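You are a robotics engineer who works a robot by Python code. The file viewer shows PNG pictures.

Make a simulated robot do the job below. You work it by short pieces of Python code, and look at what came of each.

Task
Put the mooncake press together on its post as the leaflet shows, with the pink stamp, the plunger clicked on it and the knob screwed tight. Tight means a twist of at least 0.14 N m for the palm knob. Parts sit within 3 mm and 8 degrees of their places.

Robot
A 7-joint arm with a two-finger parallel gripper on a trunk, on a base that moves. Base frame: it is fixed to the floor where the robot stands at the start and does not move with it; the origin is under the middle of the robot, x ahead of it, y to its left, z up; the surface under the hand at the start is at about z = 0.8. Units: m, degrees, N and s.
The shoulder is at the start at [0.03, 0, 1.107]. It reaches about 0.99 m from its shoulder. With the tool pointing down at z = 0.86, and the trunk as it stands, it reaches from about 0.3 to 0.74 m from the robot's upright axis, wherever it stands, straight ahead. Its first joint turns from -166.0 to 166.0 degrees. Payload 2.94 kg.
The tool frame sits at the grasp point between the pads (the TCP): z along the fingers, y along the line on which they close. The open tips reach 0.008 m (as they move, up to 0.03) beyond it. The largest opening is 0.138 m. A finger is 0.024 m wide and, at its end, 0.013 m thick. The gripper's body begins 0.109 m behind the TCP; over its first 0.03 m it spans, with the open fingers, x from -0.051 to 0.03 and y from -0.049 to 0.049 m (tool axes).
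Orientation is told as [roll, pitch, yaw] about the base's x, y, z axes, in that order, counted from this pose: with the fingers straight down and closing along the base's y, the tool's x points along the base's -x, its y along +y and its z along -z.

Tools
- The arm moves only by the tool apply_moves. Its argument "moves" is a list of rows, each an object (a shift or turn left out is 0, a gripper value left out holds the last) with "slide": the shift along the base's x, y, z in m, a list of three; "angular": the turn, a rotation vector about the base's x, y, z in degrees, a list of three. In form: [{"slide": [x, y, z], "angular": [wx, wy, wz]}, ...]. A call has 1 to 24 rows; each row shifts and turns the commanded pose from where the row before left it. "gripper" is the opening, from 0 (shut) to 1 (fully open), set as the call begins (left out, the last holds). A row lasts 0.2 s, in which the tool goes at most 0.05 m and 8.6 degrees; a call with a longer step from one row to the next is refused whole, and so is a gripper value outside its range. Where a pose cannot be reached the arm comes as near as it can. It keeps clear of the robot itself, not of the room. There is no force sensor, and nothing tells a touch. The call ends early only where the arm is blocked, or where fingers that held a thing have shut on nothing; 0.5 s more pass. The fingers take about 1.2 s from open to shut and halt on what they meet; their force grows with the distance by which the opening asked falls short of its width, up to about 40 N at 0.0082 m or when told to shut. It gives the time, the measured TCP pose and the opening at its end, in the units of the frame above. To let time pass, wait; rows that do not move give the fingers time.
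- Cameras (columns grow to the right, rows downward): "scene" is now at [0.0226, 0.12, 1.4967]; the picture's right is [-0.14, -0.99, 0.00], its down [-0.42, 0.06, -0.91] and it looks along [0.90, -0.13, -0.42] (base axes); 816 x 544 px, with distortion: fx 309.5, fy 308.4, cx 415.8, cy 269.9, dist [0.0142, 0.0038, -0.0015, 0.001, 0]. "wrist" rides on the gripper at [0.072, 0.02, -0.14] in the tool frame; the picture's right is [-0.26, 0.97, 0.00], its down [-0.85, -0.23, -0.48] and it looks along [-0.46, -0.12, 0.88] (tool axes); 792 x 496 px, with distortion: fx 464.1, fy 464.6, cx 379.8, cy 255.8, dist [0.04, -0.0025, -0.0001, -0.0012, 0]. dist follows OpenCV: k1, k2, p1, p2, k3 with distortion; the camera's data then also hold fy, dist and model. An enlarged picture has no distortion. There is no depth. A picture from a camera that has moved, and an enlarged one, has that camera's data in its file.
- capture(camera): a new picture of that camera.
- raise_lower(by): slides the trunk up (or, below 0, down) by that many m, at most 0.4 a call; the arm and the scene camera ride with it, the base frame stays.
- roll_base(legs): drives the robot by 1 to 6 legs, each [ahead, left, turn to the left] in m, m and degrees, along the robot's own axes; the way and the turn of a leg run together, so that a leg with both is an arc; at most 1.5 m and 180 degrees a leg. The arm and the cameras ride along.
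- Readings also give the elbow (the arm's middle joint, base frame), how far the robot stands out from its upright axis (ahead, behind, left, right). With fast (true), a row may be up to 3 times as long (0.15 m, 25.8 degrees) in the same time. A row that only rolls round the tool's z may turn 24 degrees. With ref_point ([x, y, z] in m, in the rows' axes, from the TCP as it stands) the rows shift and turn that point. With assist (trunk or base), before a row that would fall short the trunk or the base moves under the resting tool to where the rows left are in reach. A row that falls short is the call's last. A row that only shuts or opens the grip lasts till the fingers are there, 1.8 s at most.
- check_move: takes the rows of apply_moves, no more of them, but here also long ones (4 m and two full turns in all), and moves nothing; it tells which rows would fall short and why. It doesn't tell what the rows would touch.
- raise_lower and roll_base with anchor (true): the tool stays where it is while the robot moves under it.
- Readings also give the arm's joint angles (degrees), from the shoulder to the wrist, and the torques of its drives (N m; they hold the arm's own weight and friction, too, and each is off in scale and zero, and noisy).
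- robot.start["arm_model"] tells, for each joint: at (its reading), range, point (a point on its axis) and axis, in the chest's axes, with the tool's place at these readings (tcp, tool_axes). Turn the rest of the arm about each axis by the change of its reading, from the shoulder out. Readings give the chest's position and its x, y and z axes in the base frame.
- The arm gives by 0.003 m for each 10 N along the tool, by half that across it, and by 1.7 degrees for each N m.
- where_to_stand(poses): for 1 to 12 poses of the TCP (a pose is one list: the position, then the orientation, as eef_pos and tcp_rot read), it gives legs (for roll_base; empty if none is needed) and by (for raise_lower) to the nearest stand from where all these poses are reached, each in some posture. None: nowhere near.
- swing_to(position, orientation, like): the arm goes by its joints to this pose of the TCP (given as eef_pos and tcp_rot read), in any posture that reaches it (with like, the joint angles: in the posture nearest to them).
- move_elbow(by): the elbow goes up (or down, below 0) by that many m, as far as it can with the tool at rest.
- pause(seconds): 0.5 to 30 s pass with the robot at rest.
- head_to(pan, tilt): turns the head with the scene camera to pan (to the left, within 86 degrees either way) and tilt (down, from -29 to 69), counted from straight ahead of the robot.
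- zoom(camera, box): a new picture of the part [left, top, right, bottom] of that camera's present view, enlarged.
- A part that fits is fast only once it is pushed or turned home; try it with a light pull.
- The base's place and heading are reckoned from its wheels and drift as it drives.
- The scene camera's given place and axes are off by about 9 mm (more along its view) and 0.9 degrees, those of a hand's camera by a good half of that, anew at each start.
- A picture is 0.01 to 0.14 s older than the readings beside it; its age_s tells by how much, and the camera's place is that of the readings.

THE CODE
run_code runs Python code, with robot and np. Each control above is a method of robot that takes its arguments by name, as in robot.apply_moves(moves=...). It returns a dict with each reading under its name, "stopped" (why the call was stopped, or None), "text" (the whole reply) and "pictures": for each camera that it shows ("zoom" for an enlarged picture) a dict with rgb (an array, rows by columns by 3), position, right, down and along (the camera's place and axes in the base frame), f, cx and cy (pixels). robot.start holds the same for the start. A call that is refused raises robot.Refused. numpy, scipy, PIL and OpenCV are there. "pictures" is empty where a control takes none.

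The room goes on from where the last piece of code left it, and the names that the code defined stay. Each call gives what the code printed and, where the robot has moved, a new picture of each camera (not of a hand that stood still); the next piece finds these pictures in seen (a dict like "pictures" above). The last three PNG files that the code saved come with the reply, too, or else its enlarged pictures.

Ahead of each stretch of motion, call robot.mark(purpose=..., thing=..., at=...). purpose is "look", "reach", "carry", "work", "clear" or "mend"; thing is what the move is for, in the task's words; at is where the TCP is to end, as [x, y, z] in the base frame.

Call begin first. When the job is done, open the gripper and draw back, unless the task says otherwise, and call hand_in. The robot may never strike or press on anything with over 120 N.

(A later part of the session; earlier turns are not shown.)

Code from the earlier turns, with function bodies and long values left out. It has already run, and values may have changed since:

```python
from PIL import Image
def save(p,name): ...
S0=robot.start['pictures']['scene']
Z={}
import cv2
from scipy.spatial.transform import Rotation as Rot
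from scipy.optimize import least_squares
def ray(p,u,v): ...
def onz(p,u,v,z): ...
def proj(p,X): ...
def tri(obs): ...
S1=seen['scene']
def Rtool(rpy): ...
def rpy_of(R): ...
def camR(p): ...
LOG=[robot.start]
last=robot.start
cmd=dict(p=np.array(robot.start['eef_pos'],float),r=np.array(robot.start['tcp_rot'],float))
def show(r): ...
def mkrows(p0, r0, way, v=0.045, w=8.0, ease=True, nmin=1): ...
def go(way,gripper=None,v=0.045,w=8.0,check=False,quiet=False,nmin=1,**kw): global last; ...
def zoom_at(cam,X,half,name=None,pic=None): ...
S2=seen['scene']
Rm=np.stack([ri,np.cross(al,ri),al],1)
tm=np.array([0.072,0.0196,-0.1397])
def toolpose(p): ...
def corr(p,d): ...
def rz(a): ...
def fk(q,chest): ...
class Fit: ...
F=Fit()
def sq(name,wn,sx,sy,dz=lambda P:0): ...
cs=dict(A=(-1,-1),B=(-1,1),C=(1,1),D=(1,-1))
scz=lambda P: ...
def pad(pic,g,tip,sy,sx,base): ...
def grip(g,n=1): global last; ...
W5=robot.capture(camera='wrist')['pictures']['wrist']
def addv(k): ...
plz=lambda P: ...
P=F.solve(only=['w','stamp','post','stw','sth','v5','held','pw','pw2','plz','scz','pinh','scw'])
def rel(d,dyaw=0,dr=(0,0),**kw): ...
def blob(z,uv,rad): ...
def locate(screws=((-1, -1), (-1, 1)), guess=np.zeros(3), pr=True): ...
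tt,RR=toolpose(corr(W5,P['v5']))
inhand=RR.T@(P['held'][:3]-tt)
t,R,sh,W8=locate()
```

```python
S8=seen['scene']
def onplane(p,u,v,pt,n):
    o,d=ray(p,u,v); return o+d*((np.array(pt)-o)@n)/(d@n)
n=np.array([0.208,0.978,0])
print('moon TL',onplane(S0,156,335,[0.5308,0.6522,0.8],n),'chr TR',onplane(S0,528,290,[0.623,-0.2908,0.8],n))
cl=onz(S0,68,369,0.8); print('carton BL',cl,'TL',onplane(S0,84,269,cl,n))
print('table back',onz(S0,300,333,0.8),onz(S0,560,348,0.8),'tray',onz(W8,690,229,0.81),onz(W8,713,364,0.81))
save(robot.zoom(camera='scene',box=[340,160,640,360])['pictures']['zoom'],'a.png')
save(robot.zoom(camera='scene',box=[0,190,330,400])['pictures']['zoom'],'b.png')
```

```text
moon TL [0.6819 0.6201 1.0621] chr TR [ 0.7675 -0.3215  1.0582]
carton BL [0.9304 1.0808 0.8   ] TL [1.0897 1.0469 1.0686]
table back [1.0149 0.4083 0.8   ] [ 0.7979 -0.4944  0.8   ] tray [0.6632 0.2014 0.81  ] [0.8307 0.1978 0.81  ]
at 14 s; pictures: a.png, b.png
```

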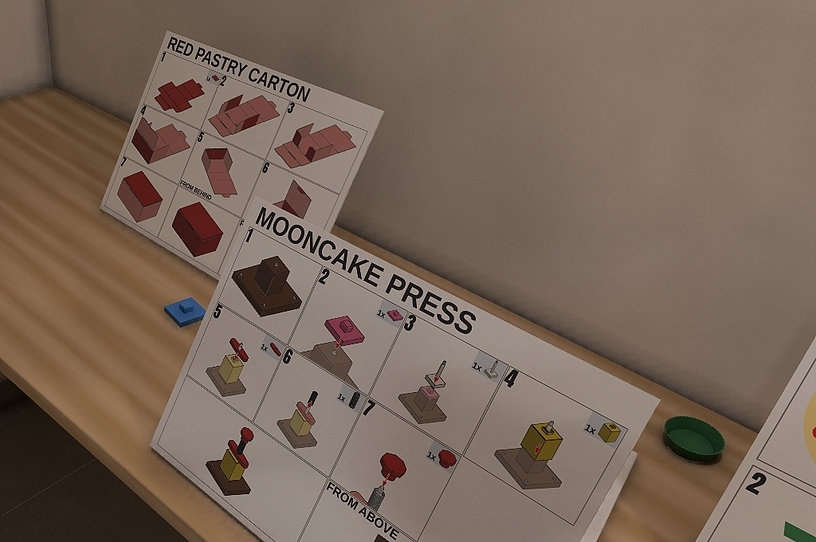

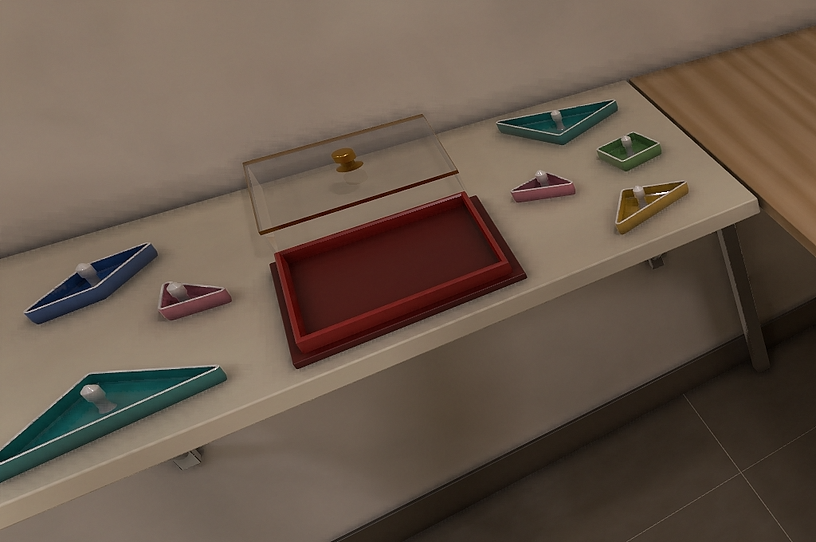

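```python
e0=np.array([0.363,0.10]); ex=np.array([0.978,-0.208]); ey=np.array([0.208,0.978])
G=np.array([[*(e0+ex*a+ey*b),0.82] for a in np.arange(0.04,0.55,0.02) for b in np.arange(-0.8,1.3,0.02)])
def leaf(b0,b1,a0): return (b0,b1,a0)
def tc(p): d=np.array(p[:2])-e0; return d@ex,d@ey
LE=[(tc([0.4377,0.2307])[1],tc([0.5308,0.6522])[1],0.047),(tc([0.623,-0.2908])[1],tc([0.7011,0.1236])[1],0.33),(tc(cl)[1]-0.43,tc(cl)[1],tc(cl)[0])]
def occl(o,G):
    oa,ob=tc(o); ga=(G[:,:2]-e0)@ex; gb=(G[:,:2]-e0)@ey; out=np.zeros(len(G),bool)
    for b0,b1,a0 in LE:
        f0=oa-a0-(o[2]-0.8)*0.577; f1=ga-a0-(G[:,2]-0.8)*0.577; s=f0/(f0-f1+1e-12)
        z=o[2]+s*(G[:,2]-o[2]); b=ob+s*(gb-ob); out|=(s>0)&(s<1)&(z<1.062)&(b>b0)&(b<b1)
    return out
ga=(G[:,:2]-e0)@ex; gb=(G[:,:2]-e0)@ey
under=np.zeros(len(G),bool)
for b0,b1,a0 in LE: under|=(gb>b0)&(gb<b1)&(ga>a0)&(ga<a0+0.2)
mask=np.zeros((496,792),np.uint8)
for poly in [[(295,203),(265,215),(215,255),(160,330),(140,496),(237,496),(255,385),(316,255)],[(472,158),(508,152),(562,175),(628,235),(680,452),(585,462),(535,322)],[(270,496),(792,435),(792,496)]]: cv2.fillPoly(mask,[np.array(poly)],1)
def wcam(t,rpy):
    R=Rtool(rpy); Rc=R@Rm; return dict(position=np.array(t)+R@tm,right=Rc[:,0],down=Rc[:,1],along=Rc[:,2],f=464.,cx=380,cy=256)
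def vis(c,G):
    uv=proj(c,G); ok=(uv[:,0]>0)&(uv[:,0]<791)&(uv[:,1]>0)&(uv[:,1]<495); ok[ok]=mask[uv[ok,1].astype(int),uv[ok,0].astype(int)]==0
    return ok&~occl(c['position'],G)
H=G[occl(S0['position'],G)&~under&~vis(W8,G)]
print(len(H),(H[:,1]<0.15).sum())
res=[]
for x in (0.6,0.66,0.72):
  for y in (0.15,0.22,0.3):
    for z in (1.17,1.22):
      for yaw in range(-20,100,10):
        res.append((vis(wcam([x,y,z],[0,0,yaw]),H).mean().round(2),x,y,z,yaw))
res.sort(reverse=True); print(res[:25])
go([([0.50,0.06,1.15],[0,0,-5]),([0.66,0.30,1.2],[0,0,0])],check=True)
```

```text
398 42
[(np.float64(0.75), 0.72, 0.22, 1.22, 80), (np.float64(0.74), 0.72, 0.22, 1.17, 80), (np.float64(0.74), 0.72, 0.15, 1.22, 80), (np.float64(0.73), 0.72, 0.15, 1.22, 90), (np.float64(0.72), 0.72, 0.22, 1.22, 90), (np.float64(0.71), 0.72, 0.3, 1.22, 80), (np.float64(0.71), 0.72, 0.22, 1.17, 90), (np.float64(0.71), 0.72, 0.15, 1.17, 90), (np.float64(0.71), 0.72, 0.15, 1.17, 80), (np.float64(0.71), 0.66, 0.22, 1.22, 70), (np.float64(0.71), 0.66, 0.15, 1.22, 80), (np.float64(0.71), 0.66, 0.15, 1.22, 70), (np.float64(0.7), 0.72, 0.3, 1.22, 70), (np.float64(0.7), 0.72, 0.3, 1.17, 80), (np.float64(0.7), 0.72, 0.22, 1.22, 70), (np.float64(0.7), 0.66, 0.3, 1.22, 70), (np.float64(0.7), 0.66, 0.3, 1.17, 70), (np.float64(0.7), 0.66, 0.22, 1.22, 80), (np.float64(0.7), 0.66, 0.22, 1.17, 80), (np.float64(0.7), 0.66, 0.22, 1.17, 70), (np.float64(0.69), 0.72, 0.3, 1.22, 90), (np.float64(0.69), 0.72, 0.3, 1.17, 90), (np.float64(0.69), 0.72, 0.22, 1.17, 70), (np.float64(0.69), 0.6, 0.15, 1.22, 60), (np.float64(0.68), 0.72, 0.3, 1.17, 70)]
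12 would fall short: row 10, 11, 12 (row 10: joint 6 at its end (1 is at the shoulder); short by 0.027 m and 0.0 degrees; no clear posture reaches the last pose from here; it does with the base 0.2 m ahead and 0.0 to the left; it does with the tool turned by [21.0, -21.0, 0.0] degrees about the base axes; with assist the robot looks for a place from which the rows are in reach)
at 14 s; pictures: scene, wrist
```

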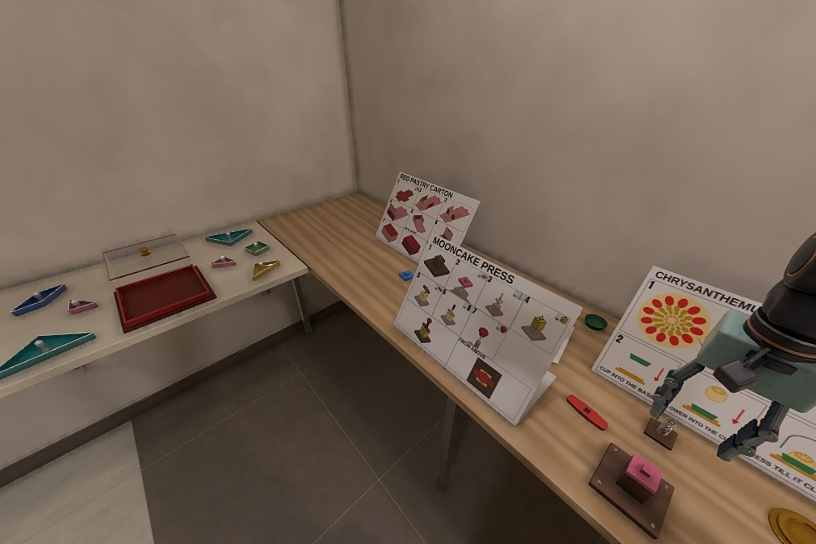

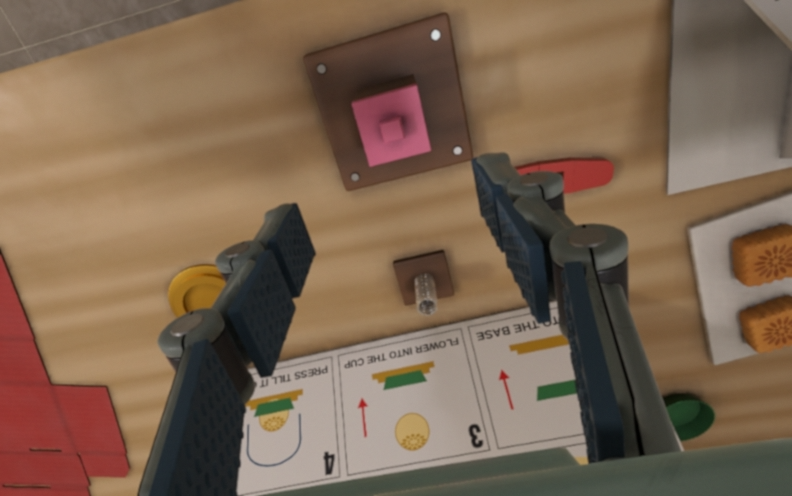

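```python
res=[]
for x in (0.62,0.68,0.74):
  for y in (0.15,0.22,0.3):
    for z in (1.15,1.2):
      for yaw in range(-20,100,10):
        for pit in (-10,-20,-30):
          for rol in (-15,0,15,30):
            res.append((float(vis(wcam([x,y,z],[rol,pit,yaw]),H).mean().round(2)),x,y,z,rol,pit,yaw))
res.sort(reverse=True); print(res[:20])
for c in res[:6]:
    print(c); go([([0.50,0.05,1.14],[0,-4,0]),(list(c[1:4]),list(c[4:]))],check=True)
Image.new('RGB',(8,8)).save('n.png')
```

```text
[(0.75, 0.74, 0.22, 1.2, 30, -10, 20), (0.75, 0.68, 0.22, 1.2, 30, -20, 20), (0.75, 0.68, 0.15, 1.2, 30, -30, 40), (0.74, 0.74, 0.22, 1.2, 30, -20, 40), (0.74, 0.74, 0.15, 1.2, 30, -20, 40), (0.74, 0.74, 0.15, 1.2, 0, -10, 90), (0.74, 0.74, 0.15, 1.15, 30, -30, 50), (0.74, 0.74, 0.15, 1.15, 30, -30, 40), (0.74, 0.68, 0.22, 1.2, -15, -10, 90), (0.74, 0.68, 0.22, 1.15, -15, -10, 90), (0.74, 0.68, 0.15, 1.2, 30, -20, 20), (0.74, 0.68, 0.15, 1.15, 30, -30, 40), (0.74, 0.68, 0.15, 1.15, -15, -10, 90), (0.73, 0.74, 0.15, 1.2, 30, -30, 50), (0.73, 0.74, 0.15, 1.2, 30, -30, 40), (0.73, 0.74, 0.15, 1.2, 0, -30, 90), (0.73, 0.74, 0.15, 1.15, 0, -10, 90), (0.73, 0.68, 0.22, 1.15, 30, -30, 30), (0.73, 0.68, 0.15, 1.2, 30, -30, 30), (0.73, 0.68, 0.15, 1.2, 15, -30, 60)]
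(0.75, 0.74, 0.22, 1.2, 30, -10, 20)
12 would fall short: row 10, 11, 12 (row 10: the arm is stretched; short by 0.017 m and 2.0 degrees; no clear posture reaches the last pose from here; it does with the base 0.2 m ahead and 0.0 to the left; it does with the tool turned by [11.0, -24.0, -15.0] degrees about the base axes; with assist the robot looks for a place from which the rows are in reach)
(0.75, 0.68, 0.22, 1.2, 30, -20, 20)
11 every row is in reach
(0.75, 0.68, 0.15, 1.2, 30, -30, 40)
16 every row is in reach
(0.74, 0.74, 0.22, 1.2, 30, -20, 40)
14 would fall short: row 12, 13, 14 (row 12: the arm is stretched; short by 0.021 m and 4.0 degrees; no clear posture reaches the last pose from here; it does with the base 0.2 m ahead and 0.0 to the left; with assist the robot looks for a place from which the rows are in reach)
(0.74, 0.74, 0.15, 1.2, 30, -20, 40)
15 would fall short: row 13, 14, 15 (row 13: the arm is stretched; short by 0.019 m and 4.0 degrees; no clear posture reaches the last pose from here; it does with the base 0.2 m ahead and 0.0 to the left; with assist the robot looks for a place from which the rows are in reach)
(0.74, 0.74, 0.15, 1.2, 0, -10, 90)
19 would fall short: row 15, 16, 17, 18, 19 (row 15: the arm is stretched; short by 0.012 m and 4.0 degrees; no clear posture reaches the last pose from here; it does with the base 0.2 m ahead and 0.0 to the left; with assist the robot looks for a place from which the rows are in reach)
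at 14 s; pictures: scene, wrist, n.png
```

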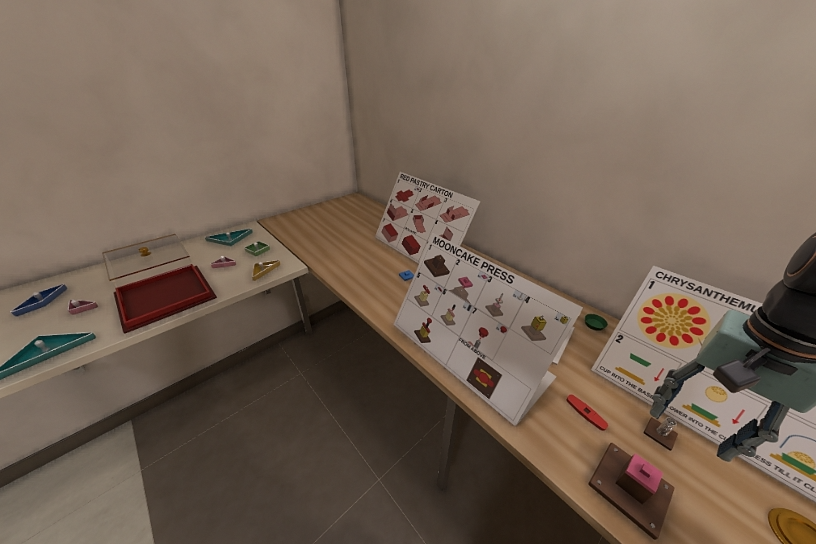

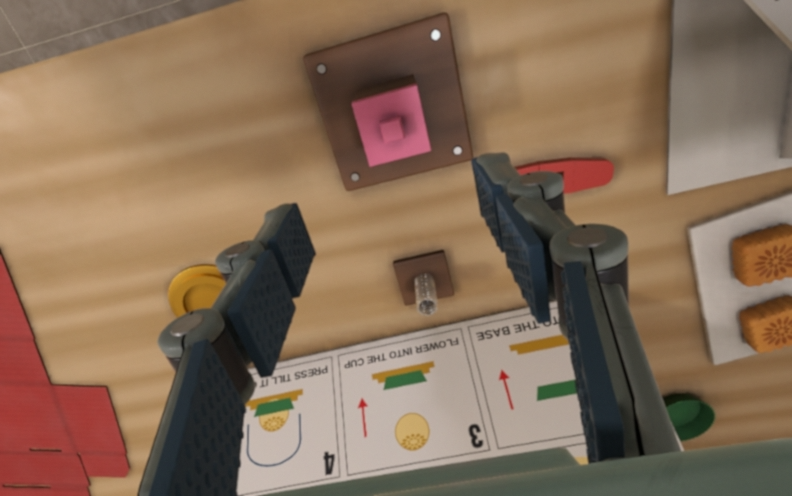

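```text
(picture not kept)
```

```python
robot.mark(purpose='look',thing='plunger',at=[0.68,0.22,1.2])
r=go([([0.50,0.05,1.14],[6,-6,-2]),([0.68,0.22,1.2],[30,-20,20])])
W9=robot.capture(camera='wrist')['pictures']['wrist']
```

```text
cmd [0.68 0.22 1.2 ] [ 30. -20.  20.]
t 16.4 pos [0.6797, 0.2198, 1.2007] rot [29.9, -20.3, 19.7] gap 0.069 stopped None
  q [-7.5, 45.6, -4.2, 35.7, 36.8, 87.8, -18.1] tau [0.29, -26.45, 0.73, -10.11, 0.82, -0.36, -0.05] chest [0.0004, 0.0007, 1.1064]
at 16 s; pictures: scene, wrist
```

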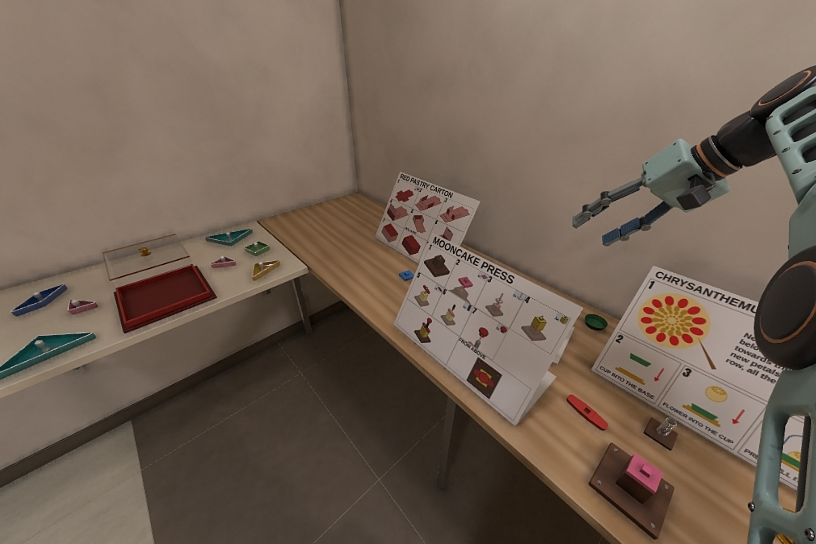

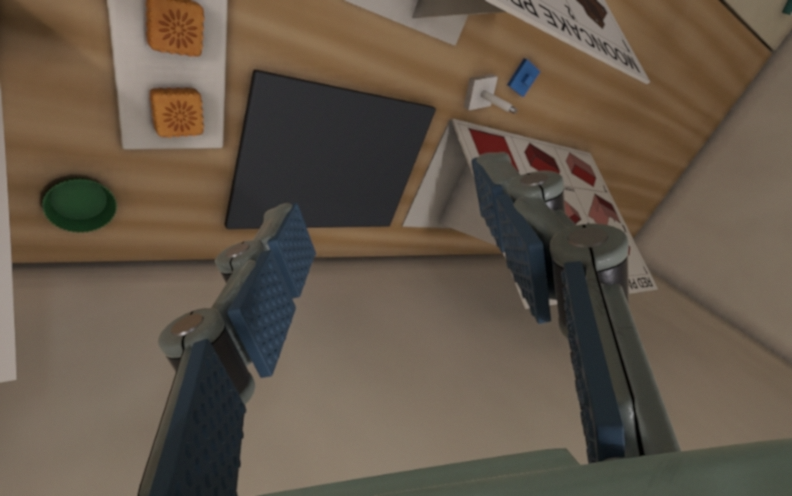

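```python
Z['w9']=robot.zoom(camera='wrist',box=[430,45,562,128])['pictures']['zoom']; save(Z['w9'],'a.png')
W9c=corr(W9,P['w'])
for n,(u,v,z) in dict(pl=(483,92,0.81),blue=(523,76,0.807),moonbase=(455,45,0.8),cartBR=(451,120,0.8),cartBL=(589,151,0.8),cartback=(404,226,0.8),moonTL=(648,83,1.062),cartTL=(657,289,1.062),tray=(436,107,0.805),back=(400,255,0.8)).items():
    X=onz(W9c,u,v,z); print(n,X,np.round(tc(X),3))
print('robot',tc([0,0.003]))
```

```text
pl [0.7586 0.6699 0.81  ] [0.268 0.64 ]
blue [0.7338 0.7478 0.807 ] [0.228 0.711]
moonbase [0.7014 0.5987 0.8   ] [0.227 0.558]
cartBR [0.805  0.6331 0.8   ] [0.321 0.613]
cartBL [0.876  1.0441 0.8   ] [0.305 1.03 ]
cartback [0.991  0.5998 0.8   ] [0.51  0.619]
moonTL [0.6624 0.6075 1.062 ] [0.187 0.559]
cartTL [1.0287 1.0184 1.062 ] [0.46  1.037]
tray [0.7834 0.5915 0.805 ] [0.309 0.568]
back [1.0548 0.6099 0.8   ] [0.571 0.643]
robot (np.float64(-0.33483799999999997), np.float64(-0.17037))
at 16 s; pictures: a.png
```

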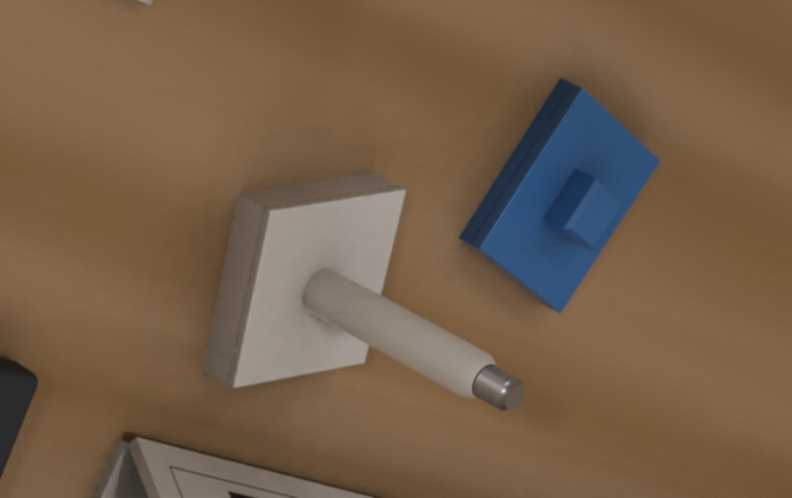

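```python
wcal=P['w'].copy(); P0=dict(P)
z9=corr(Z['w9'],wcal)
for zt in (0.811,):
    C=np.array([onz(z9,u,v,zt) for u,v in [(269,210),(406,189),(365,362),(235,388)]]); print(C,C.mean(0))
    for i in range(4):
        d=C[(i+1)%4]-C[i]; print(np.linalg.norm(d),np.degrees(np.arctan2(d[1],d[0])))
def height(p,u,v,xy):
    o,d=ray(p,u,v); s=((np.array(xy[:2])-o[:2])@d[:2])/(d[:2]@d[:2]); X=o+s*d; return X,np.linalg.norm(X[:2]-xy[:2])
print(height(z9,240,195,C[0]),height(z9,513,396,C.mean(0)),height(z9,485,382,C.mean(0)))
dist=np.linalg.norm(C.mean(0)+[0,0,0.04]-z9['position']); print('rod dia',53/z9['f']*((C.mean(0)+[0,0,0.04]-z9['position'])@z9['along']))
B=np.array([onz(z9,u,v,0.806) for u,v in [(581,89),(660,160),(560,312),(481,249)]]); print(B,[np.linalg.norm(B[(i+1)%4]-B[i]) for i in range(4)])
print(robot.where_to_stand(poses=[[0.759,0.67,0.85,0,0,10],[0.759,0.67,1.0,0,0,10]])['text'])
print(last['text'])
```

```text
[[0.7421 0.6444 0.811 ]
 [0.7354 0.6883 0.811 ]
 [0.7786 0.6951 0.811 ]
 [0.7856 0.6523 0.811 ]] [0.7604 0.67   0.811 ]
0.04440453583252722 98.71610093848666
0.04373453397915447 9.011132431806244
0.04344276618084857 -80.79060235924713
0.044123988083492355 -169.740320527125
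(array([0.7422, 0.6444, 0.8004]), np.float64(5.517681478667156e-05)) (array([0.7607, 0.6699, 0.8789]), np.float64(0.00030847681658668203)) (array([0.761 , 0.6699, 0.8698]), np.float64(0.000547923348701113))
rod dia 0.012595763303327267
[[0.71   0.7442 0.806 ]
 [0.7256 0.7851 0.806 ]
 [0.7662 0.7688 0.806 ]
 [0.7506 0.729  0.806 ]] [np.float64(0.043788214903143954), np.float64(0.04379301538743369), np.float64(0.04282073513388848), np.float64(0.043409528456229585)]
legs: [[0.225, 0.525, 0.0]]
by: 0.0
time_s: 16.4
eef_pos: [0.6797, 0.2198, 1.2007]
tcp_rot: [29.9, -20.3, 19.7]
finger_gap: 0.069
joint angles: [-7.5, 45.6, -4.2, 35.7, 36.8, 87.8, -18.1]
joint torques: [0.29, -26.45, 0.73, -10.11, 0.82, -0.36, -0.05]
elbow: [0.3108, 0.0356, 1.3319]
joints allow a turn about the tool's z of: [190.0, -160.0]
trunk travel left (down, up): [-0.328, 0.126]
robot x, y, heading: [-0.0005, 0.003, -0.0]
stands out: [0.718, 0.283, 0.295, 0.283]
chest position: [0.0004, 0.0007, 1.1064]
chest axes: [[1.0, 0.0, 0.0001], [0.0, 1.0, 0.0], [-0.0001, 0.0, 1.0]]
head pan, tilt: [34.9, 35.1]
at 16 s; pictures: scene, wrist
```

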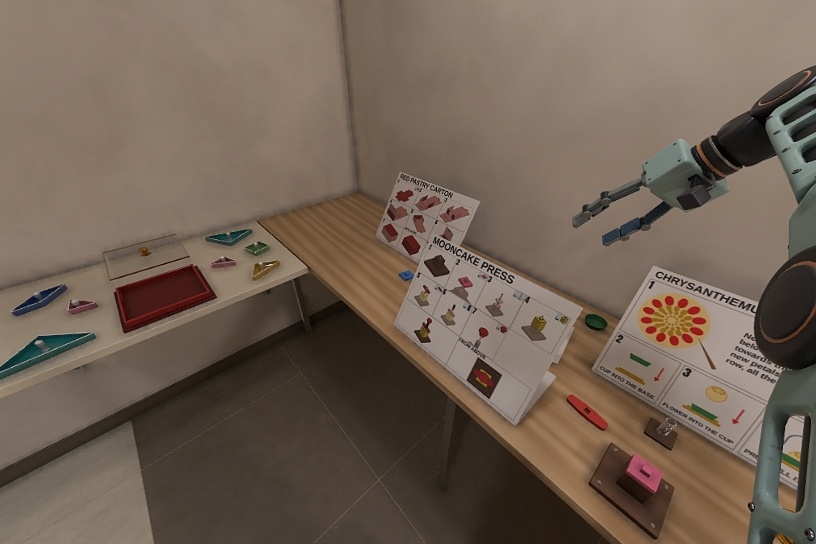

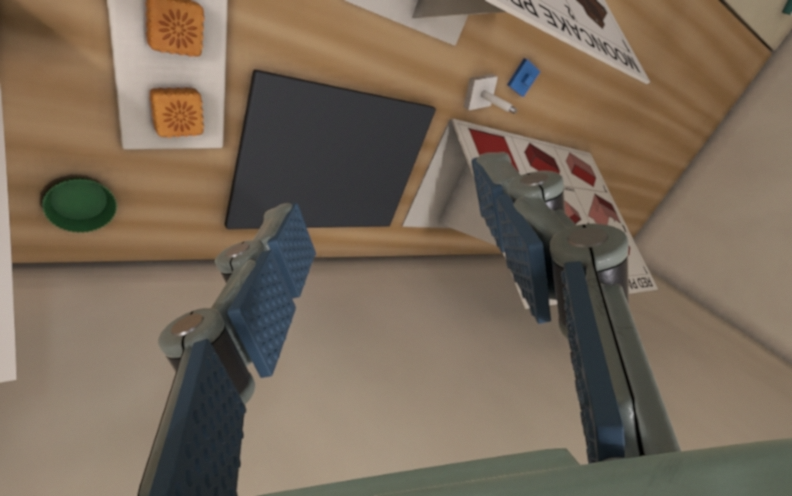

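```python
S9=seen['scene']
z=robot.zoom(camera='scene',box=[330,370,560,523])['pictures']['zoom']; 
Image.fromarray(np.clip(z['rgb'].astype(float)*2,0,255).astype(np.uint8)).save('a.png')
for n,(p,u,v,zz) in dict(foot=(S9,443,489,0),foot1=(S1,272,467,0),footR=(S2,516,361,0),sidec=(S9,310,268,0.8),side2=(S9,0,392,0.8),sidefoot=(S9,308,333,0),basecorner=(S1,311,510,0.3),basecorner2=(S2,530,470,0.3)).items():
    X=onz(p,u,v,zz); print(n,X,np.round(tc(X),3))
```

```text
foot [0.498  0.4025 0.    ] [0.069 0.324]
foot1 [0.5227 0.4161 0.    ] [0.09  0.342]
footR [ 0.2747 -0.7244  0.    ] [ 0.085 -0.825]
sidec [0.5707 1.0853 0.8   ] [-0.002  1.007]
side2 [-0.1931  1.2649  0.8   ] [-0.786  1.024]
sidefoot [0.7491 1.5592 0.    ] [0.074 1.507]
basecorner [0.2397 0.2882 0.3   ] [-0.16   0.158]
basecorner2 [-0.0625 -0.3173  0.3   ] [-0.329 -0.497]
at 16 s; pictures: a.png
```

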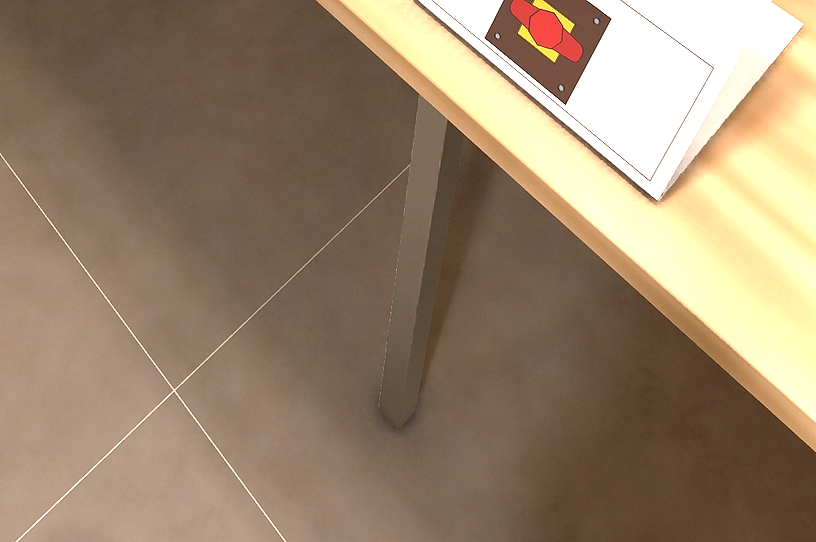

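```python
def resync(r):
    global last
    last=r; LOG.append(r)
    Wp=robot.capture(camera='wrist')['pictures']['wrist']; t,R=toolpose(Wp)
    cmd['p']=(t+np.array(r['eef_pos']))/2; cmd['r']=(rpy_of(R)+np.array(r['tcp_rot']))/2
    show(r); print('base',r['robot x, y, heading'])
robot.mark(purpose='reach',thing='plunger',at=[0.76,0.67,0.835])
r=robot.roll_base(legs=[[0.134,0.677,0]]); resync(r)
go([([0.775,0.80,1.12],[12,-8,14]),([0.745,0.70,1.02],[0,0,9.3])],check=True)
```

```text
t 22.8 pos [0.8163, 0.8955, 1.2009] rot [29.7, -20.4, 19.6] gap 0.069 stopped None
  q [-7.5, 45.5, -4.2, 35.9, 36.8, 87.6, -18.1] tau [0.85, -26.18, 0.47, -10.08, 0.85, -0.34, -0.08] chest [0.1365, 0.6768, 1.107]
base [0.1373, 0.6762, -0.2]
8 every row is in reach
at 23 s; pictures: scene, wrist
```

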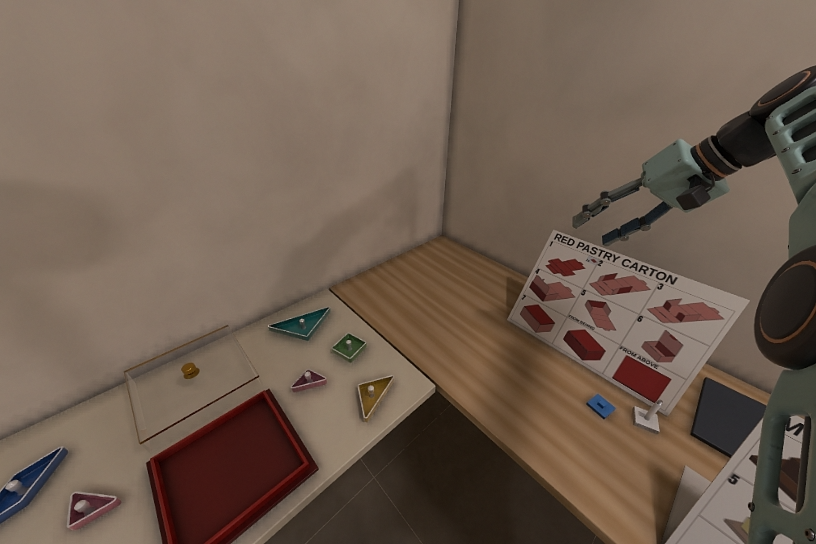

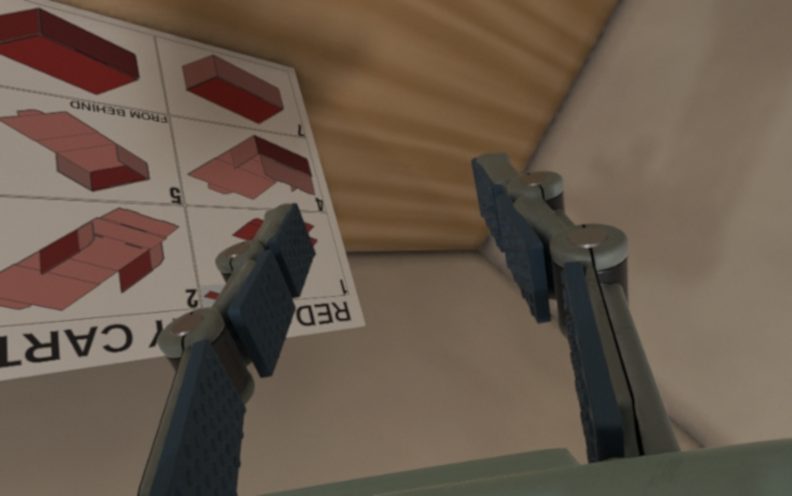

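```python
S10=seen['scene']
print(onz(S10,646,419,0.811),onz(S10,686,466,0.8),onz(S10,668,415,0.8), 'vs post by same head pose',onz(S9,645,472,0.87))
r=go([([0.775,0.80,1.12],[12,-8,14]),([0.755,0.70,1.02],[2,-1,10]),([0.756,0.678,0.95],[0,0,9.3])])
W11=robot.capture(camera='wrist')['pictures']['wrist']
Z['w11']=zoom_at('wrist',[0.7604,0.67,0.83],110,'a.png',corr(W11,wcal))
```

```text
[0.7349 0.6667 0.811 ] [0.6776 0.594  0.8   ] [0.7841 0.6242 0.8   ] vs post by same head pose [0.4326 0.0032 0.87  ]
cmd [0.756 0.678 0.95 ] [0.  0.  9.3]
t 25.1 pos [0.7555, 0.6777, 0.9495] rot [0.0, 0.0, 9.3] gap 0.069 stopped None
  q [-11.8, 42.9, -19.1, 76.3, 14.6, 63.1, -18.5] tau [0.67, -24.2, -3.17, -9.09, -0.04, -0.06, -0.07] chest [0.1365, 0.6772, 1.1074]
at 25 s; pictures: scene, wrist, a.png
```

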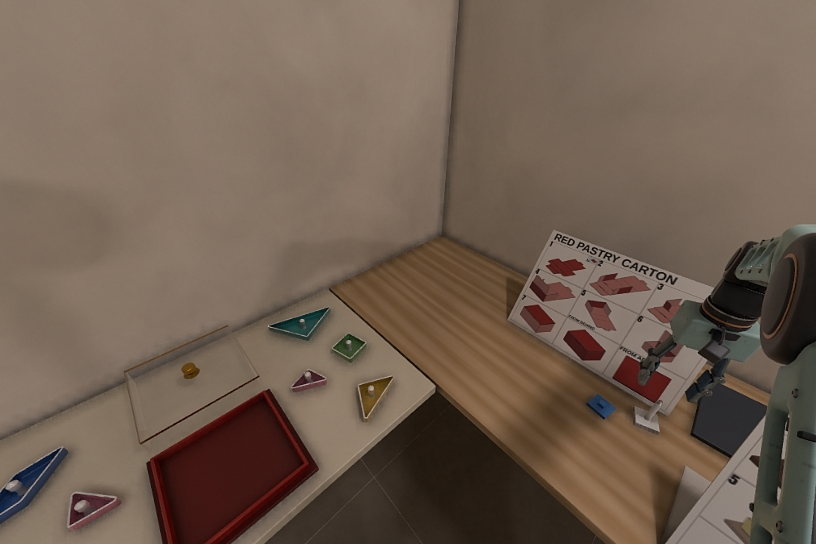

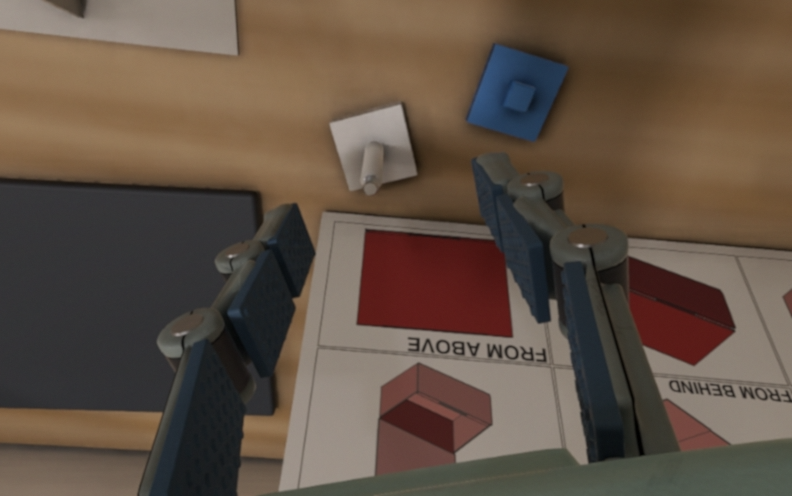

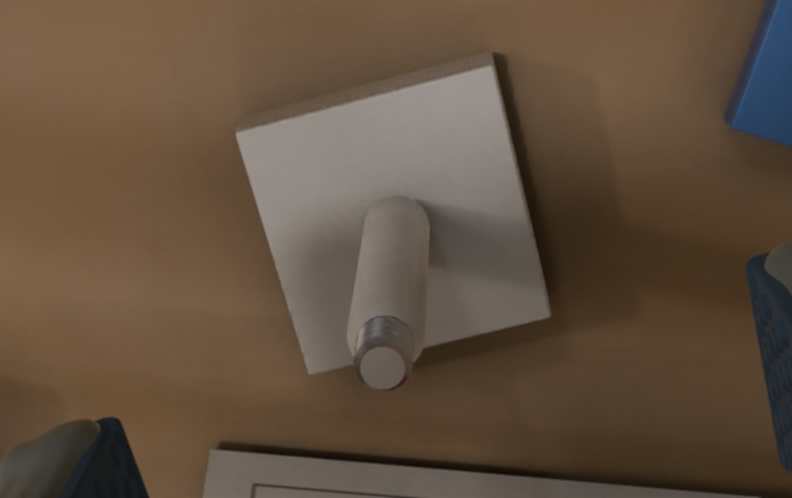

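```python
def fitsq(z,pts,hw,x0,ztop=None,sh=np.zeros(3),tilt=False,pr=True):
    zc=corr(z,wcal); zc['position']=zc['position']+sh
    def res(x):
        h=x[6] if hw is None else hw
        R=Rot.from_euler('xyz',[x[4],x[5],x[3]],degrees=True).as_matrix()
        o=[proj(zc,x[:3]+R@np.array([cs[k][0]*h,cs[k][1]*h,0]))[0]-uv for k,uv in pts.items()]
        o.append(np.array([x[4],x[5]])*(0.01 if tilt else 1e3)); o.append([0 if ztop is None else (x[2]-ztop)*1e6]); o.append([(x[6]-0.02)*1e-3])
        return np.concatenate(o)
    so=least_squares(res,np.r_[x0,0,0,0.02],x_scale=[.001,.001,.001,1,1,1,.001])
    if pr: print('fit',so.x,'res',np.round(so.fun[:2*len(pts)],1))
    return so.x
pts=dict(A=(237,134),B=(494,64),C=(551,317),D=(309,375))
x=fitsq(Z['w11'],pts,0.022,[0.76,0.67,0.811,9]); x2=fitsq(Z['w11'],pts,None,[0.76,0.67,0.811,9],ztop=0.811)
print(height(corr(Z['w11'],wcal),382,368,x2))
t,R=toolpose(W11); print(t,rpy_of(R))
W11c=corr(W11,wcal); print('blue corner',rz(-9.3)@(onz(W11c,467,121,0.80)-x2[:3]),'moon base',np.array(tc(onz(W11c,238,54,0.8)))-tc(x2),'carton',np.array(tc(onz(W11c,400,217,0.8)))-tc(x2))
robot.mark(purpose='reach',thing='plunger',at=[float(x2[0]),float(x2[1]),0.834])
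r=go([([x2[0],x2[1],0.89],[0,0,x2[3]]),([x2[0],x2[1],0.8345],[0,0,x2[3]])],gripper=0.44,v=0.03)
W12=robot.capture(camera='wrist')['pictures']['wrist']; t,R=toolpose(W12); print(t,rpy_of(R))
Z['w12']=robot.zoom(camera='wrist',box=[260,120,540,296])['pictures']['zoom']; save(Z['w12'],'a.png')
```

```text
fit [ 0.7629  0.6695  0.8086  8.8918 -0.      0.      0.02  ] res [-0.7 -1.3 -0.4  1.1  0.2  0.   1.   0.2]
fit [ 0.7622  0.6696  0.811   8.8918 -0.      0.      0.0218] res [-0.7 -1.3 -0.4  1.1  0.2  0.   1.   0.2]
(array([0.7622, 0.6693, 0.8801]), np.float64(0.00030031798905400046))
[0.7568 0.679  0.9476] [0.1376 0.0269 9.3465]
blue corner [ 0.0001  0.0585 -0.011 ] moon base [-0.0426 -0.0837] carton [0.0469 0.0222]
cmd [0.7622 0.6696 0.8345] [0.     0.     8.8918]
t 26.5 pos [0.7633, 0.6692, 0.8328] rot [0.1, 0.0, 8.8] gap 0.0605 stopped None
  q [-9.2, 53.2, -16.2, 77.6, 16.6, 51.5, -20.2] tau [0.89, -26.13, -2.56, -8.28, 0.08, -0.08, -0.09] chest [0.1366, 0.6771, 1.1074]
[0.7625 0.6695 0.833 ] [0.0436 0.0122 8.7679]
at 27 s; pictures: scene, wrist, a.png
```

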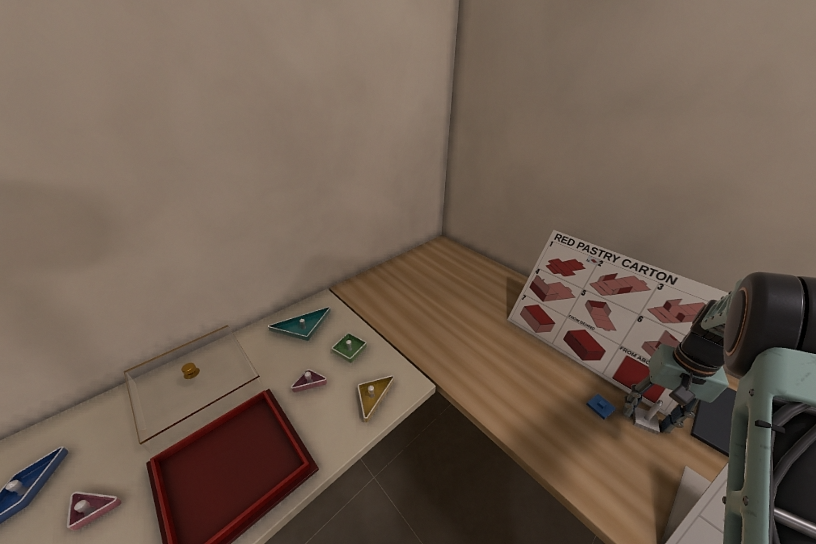

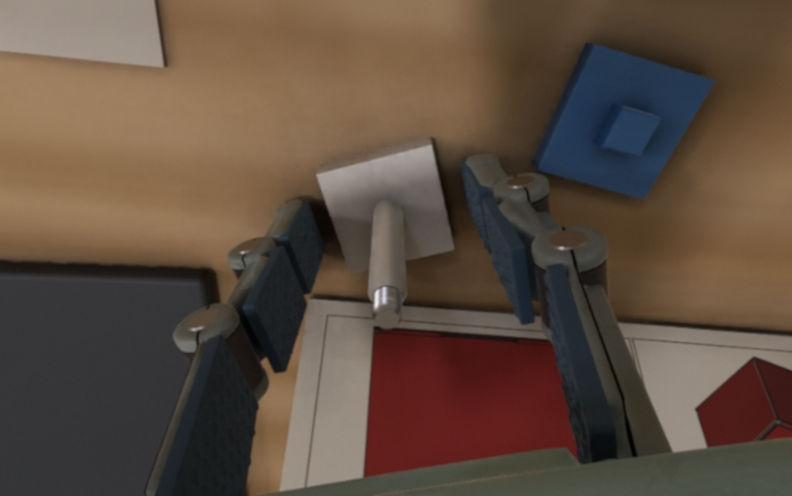

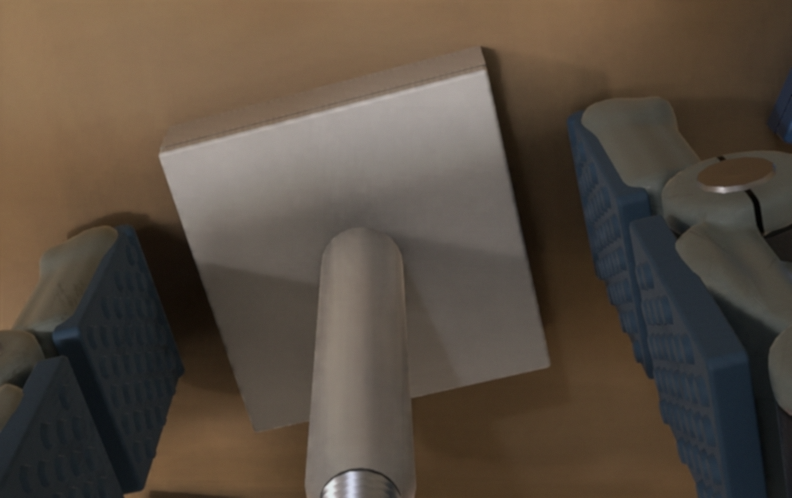

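```python
x=fitsq(Z['w12'],dict(A=(159,156),B=(486,68),C=(550,367),D=(256,433)),0.0219,[0.76,0.67,0.811,9]); print('in hand',R.T@(x[:3]-t))
r=grip(0.22)
Z['w13']=robot.zoom(camera='wrist',box=[260,120,540,296])['pictures']['zoom']; save(Z['w13'],'a.png')
go([([0.760,0.673,0.90],[0,0,8]),([0.72,0.705,1.05],[0,0,2]),([0.66,0.715,1.135],[0,0,-6]),([0.59,0.70,1.15],[0,0,-11])],check=True)
```

```text
fit [ 0.7624  0.669   0.8105  9.0354 -0.     -0.      0.02  ] res [-0.2 -1.1 -0.4  1.5  1.  -0.9 -0.3  0.4]
in hand [ 0.0002 -0.0005  0.0225]
t 27.3 pos [0.7633, 0.6692, 0.8331] rot [0.1, -0.1, 8.8] gap 0.044 stopped None
  q [-9.2, 53.1, -16.1, 77.6, 16.6, 51.5, -20.2] tau [0.6, -25.53, -2.8, -8.27, 0.01, -0.06, -0.03] chest [0.1365, 0.6771, 1.1074]
10 every row is in reach
at 27 s; pictures: scene, wrist, a.png
```

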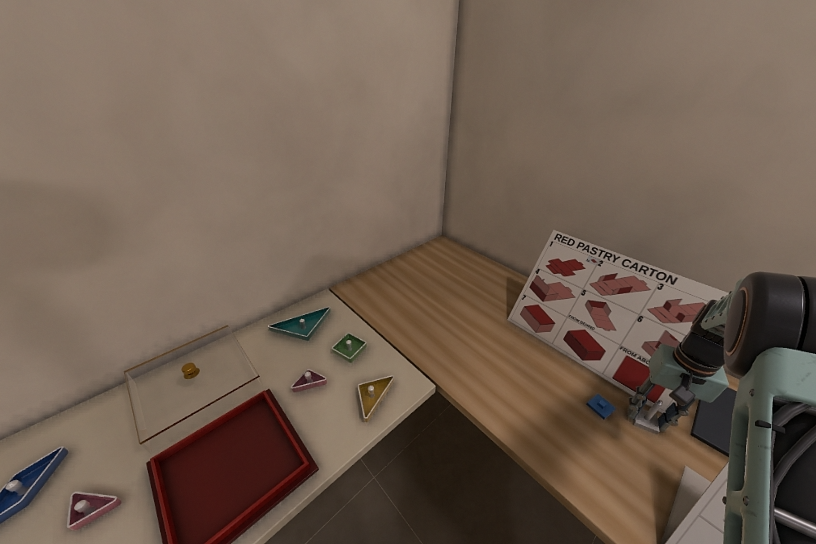

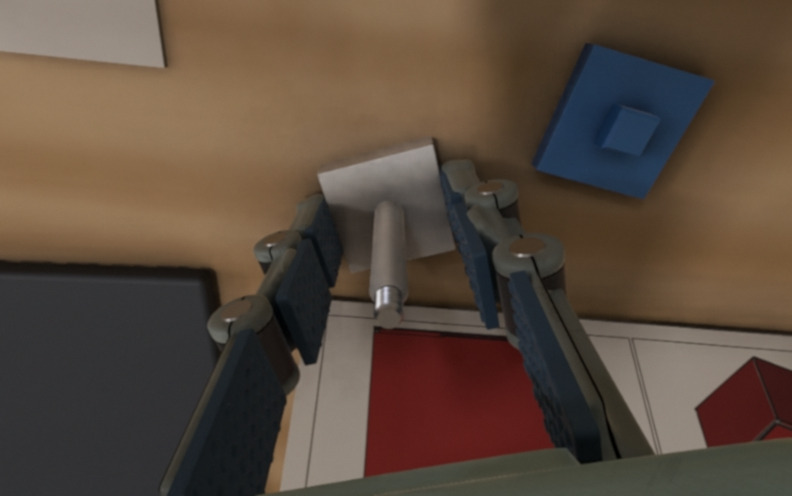

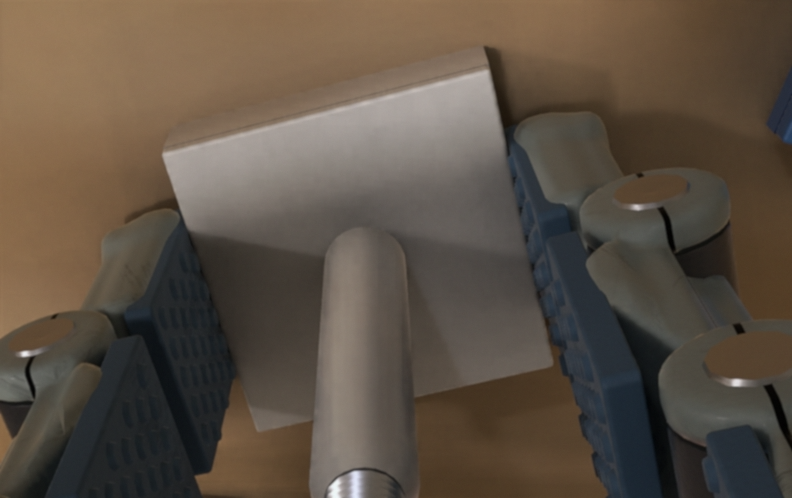

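```python
save(Z['post0'],'a.png'); save(Z['stamp0'],'b.png')
```

```text
at 27 s; pictures: a.png, b.png
```

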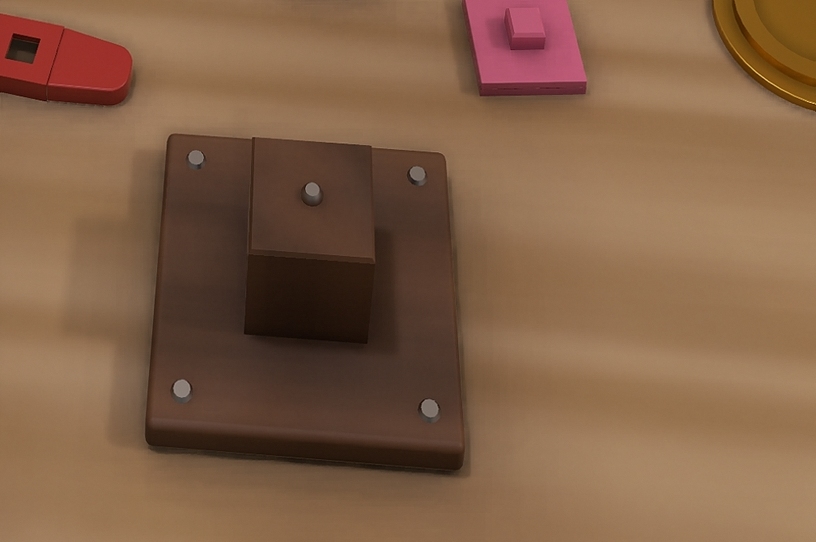

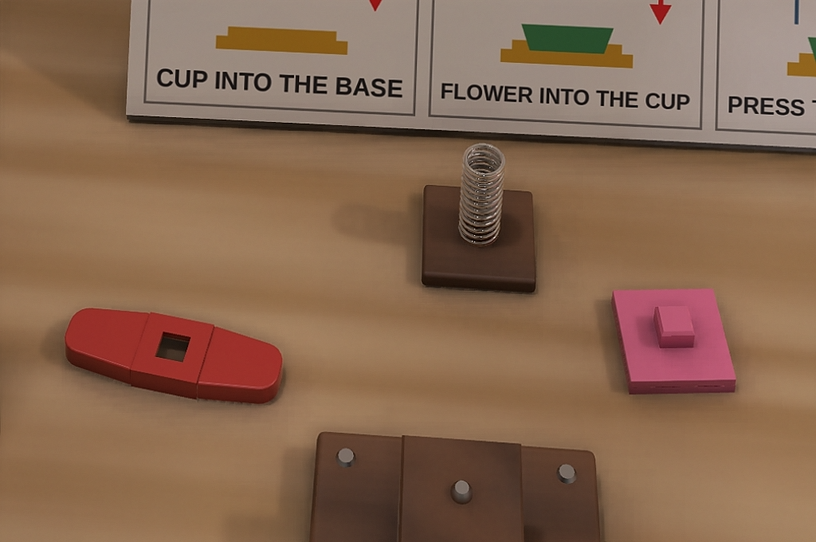

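```python
F.add('s',np.zeros(6),[0.012]*3+[0.008,0.008,0.015])
for k in ['s0','s1']: F.add(k,np.zeros(6),[0.001]*3+[0.0007]*3)
for k,uv in dict(B=(181.5,387),A=(429.5,407),C=(195.5,157),D=(417.5,173.5)).items(): F.ob('post0',('s','s0'),sq('post','scw',*cs[k],scz),uv,1,k)
F.ob('post0',('s','s0'),sq('post','pw',0,0,lambda P:P['pinh']),(312,189.5),1,'pin')
for k,uv in dict(B=(393.5,482),A=(598,413.5),C=(354.5,322.5),D=(546.5,263.5)).items(): F.ob('post1',('s','s1'),sq('post','scw',*cs[k],scz),uv,1,k)
F.ob('post1',('s','s1'),sq('post','pw',0,0,lambda P:P['pinh']),(452,302.5),1,'pin')
for k,uv in dict(B=(629,380),A=(736,379),C=(612,290),D=(713,289)).items(): F.ob('stamp0',('s','s0'),sq('stamp','stw',*cs[k]),uv,1.5,k)
# bar: hole corners on top
F.add('bar',[0.575,0.105,0.81,-23]); F.add('bh',0.0065); F.add('bw',0.016); F.add('bl',0.016); F.add('bth',0.011)
def rect(name,wx,wy,sx,sy,dz=lambda P:0): return lambda P: P[name][:3]+rz(P[name][3])@np.array([sx*P[wx],sy*P[wy],dz(P)])
for pic,cam,pts in [('wbar1',('w','v1'),dict(A=(562,195),B=(673,184),C=(644,290),D=(534,300))),('w5bar',('w','v5'),dict(A=(303,213),B=(398,204),C=(386,283),D=(293,293))),('stamp0',('s','s0'),dict(B=(155,358),A=(185,362),C=(162,332),D=(191,336)))]:
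    for k,uv in pts.items(): F.ob(pic,cam,sq('bar','bh',*cs[k]),uv,1.5,'bh'+k)
for pic,cam,pts in [('wbar1',('w','v1'),dict(A=(505,133),B=(767,106),C=(697,349),D=(446,373),Ab=(451,113))),('w5bar',('w','v5'),dict(A=(245,165),B=(468,143),C=(439,328),D=(227,348),Ab=(220,133),Bb=(436,111)))]:
    for k,uv in pts.items(): F.ob(pic,cam,rect('bar','bw','bl',*cs[k[0]],dz=(lambda P:-P['bth']) if len(k)>1 else (lambda P:0)),uv,2,'bo'+k)
F.add('spr',[0.615,-0.035,0.85])
addv('v4')
for pic,cam,uv in [('w5spr',('w','v5'),(421,436)),('wspring4',('w','v3'),(456,415)),('wstamp0',('w','v0'),(616,413)),('stamp0',('s','s0'),(483,159.5)),('post1',('s','s1'),(404,56))]: F.ob(pic,cam,lambda P:P['spr'],uv,3,'spr')
F.add('slv',[0.28,-0.6,0.86,-5]); F.add('slw',0.027); F.add('slz',0.7993,0.001)
for pic,cam,pts in [('sleeve0',('s','s0'),dict(B=(580,399),A=(764,417),C=(437,220),D=(606,236),Bb=(487,506),Ab=(662,524),Cb=(353,326))),('right2',('s','s1'),dict(B=(416,418),A=(507,391),C=(345,345),D=(435,320),Bb=(373,505),Ab=(459,479),Cb=(307,433)))]:
    for k,uv in pts.items(): F.ob(pic,cam,sq('slv','slw',*cs[k[0]],dz=(lambda P:P['slz']-P['slv'][2]) if len(k)>1 else (lambda P:0)),uv,2,'sl'+k)
P=F.solve(only=['w','s','post','stamp','bar','bh','bw','bl','bth','spr','slv','slw','slz','pinh','scz','scw'])
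scal=P['s'].copy(); wcal=P['w'].copy()
zk=corr(corr(Z['right2'],scal),P['s1']); zk0=corr(corr(Z['knob0'],scal),P['s0'])
kb=onz(zk,264,114,0.7993); print('knob base',kb,height(zk,274,77,kb)); kb0=onz(zk0,362,281,0.7993); print(kb0,height(zk0,385,246,kb0))
print('dome',onz(zk,387,259,0.80),onz(zk,310,245,0.8),onz(zk,463,275,0.8), height(zk,410,178,onz(zk,387,259,0.80)))
print('collar',height(zk,432,352,P['slv']))
```

```text
w [ 0.0035 -0.014  -0.0124 -0.0011  0.0051 -0.0018] +- [0.0014 0.0014 0.001  0.0003 0.0004 0.0009]
stamp [ 0.5516 -0.1081  0.8061 -5.0719] +- [0.0005 0.0003 0.0011 0.1092]
post [  0.4569   0.0036   0.8581 -10.866 ] +- [0.0004 0.0003 0.0011 0.0992]
scw 0.0431 +- 0.0001
scz 0.8136 +- 0.0011
pinh 0.0035 +- 0.0005
s [-0.0014 -0.0087 -0.0253  0.0029 -0.0037  0.0045] +- [0.0019 0.0021 0.0018 0.0018 0.0017 0.0017]
bar [  0.5669   0.1028   0.8085 -18.9034] +- [0.0007 0.0005 0.0012 0.2218]
bh 0.0061 +- 0.0
bw 0.014 +- 0.0001
bl 0.0141 +- 0.0001
bth 0.0096 +- 0.0003
spr [ 0.6123 -0.0362  0.8499] +- [0.001  0.0004 0.0013]
slv [  0.2889  -0.6078   0.8596 -12.5078] +- [0.0013 0.0021 0.0011 0.3035]
slw 0.026 +- 0.0001
slz 0.7993 +- 0.001
rms 0.8419507674159203 [('fR0', '(-1, 0)', [6.5, -10.6]), ('fR0', '(1, 1)', [-6.7, 3.2]), ('fL1', '(-1, 0)', [-6.6, -2.6]), ('fL1', '(1, 1)', [6.2, -4.5]), ('fR1', '(1, 0)', [8.2, -4.9]), ('fR1', '(-1, 0)', [7.8, -6.7]), ('fR1', '(1, 1)', [-14.5, 6.1]), ('fR1', '(-1, 1)', [-1.1, 7.4])]
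knob base [ 0.5158 -0.7734  0.7993] (array([ 0.5171, -0.7726,  0.8251]), np.float64(0.0016350104706391044))
[ 0.5169 -0.774   0.7993] (array([ 0.5164, -0.7742,  0.8219]), np.float64(0.000525415593378957))
dome [ 0.3867 -0.7284  0.8   ] [ 0.4179 -0.7019  0.8   ] [ 0.3551 -0.7527  0.8   ] (array([ 0.392 , -0.7258,  0.8532]), np.float64(0.005948838595195823))
collar (array([ 0.2894, -0.6076,  0.8693]), np.float64(0.0005130504513934355))
at 27 s; pictures: none, as the robot has not moved
```

```python
robot.mark(purpose='carry',thing='plunger',at=[0.457,0.004,0.90])
way=[([0.760,0.674,0.90],[0,0,8]),([0.715,0.76,1.03],[0,0,1]),([0.59,0.975,1.09],[0,0,-11])]
txt=robot.check_move(moves=mkrows(cmd['p'],cmd['r'],way))['text']; print(txt)
if 'every row' in txt:
    r=go(way)
    Z['w14']=robot.zoom(camera='wrist',box=[220,120,560,333])['pictures']['zoom']; save(Z['w14'],'a.png')
```

```text
every row is in reach
cmd [0.59  0.975 1.09 ] [  0.   0. -11.]
t 30.2 pos [0.5908, 0.9753, 1.0888] rot [0.0, 0.1, -11.2] gap 0.044 stopped None
  q [-48.8, 24.0, -18.8, 83.0, 7.8, 74.2, 40.3] tau [0.8, -19.97, -1.28, -9.75, 0.12, 0.01, -0.06] chest [0.1367, 0.6771, 1.1071]
at 30 s; pictures: scene, wrist, a.png
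```

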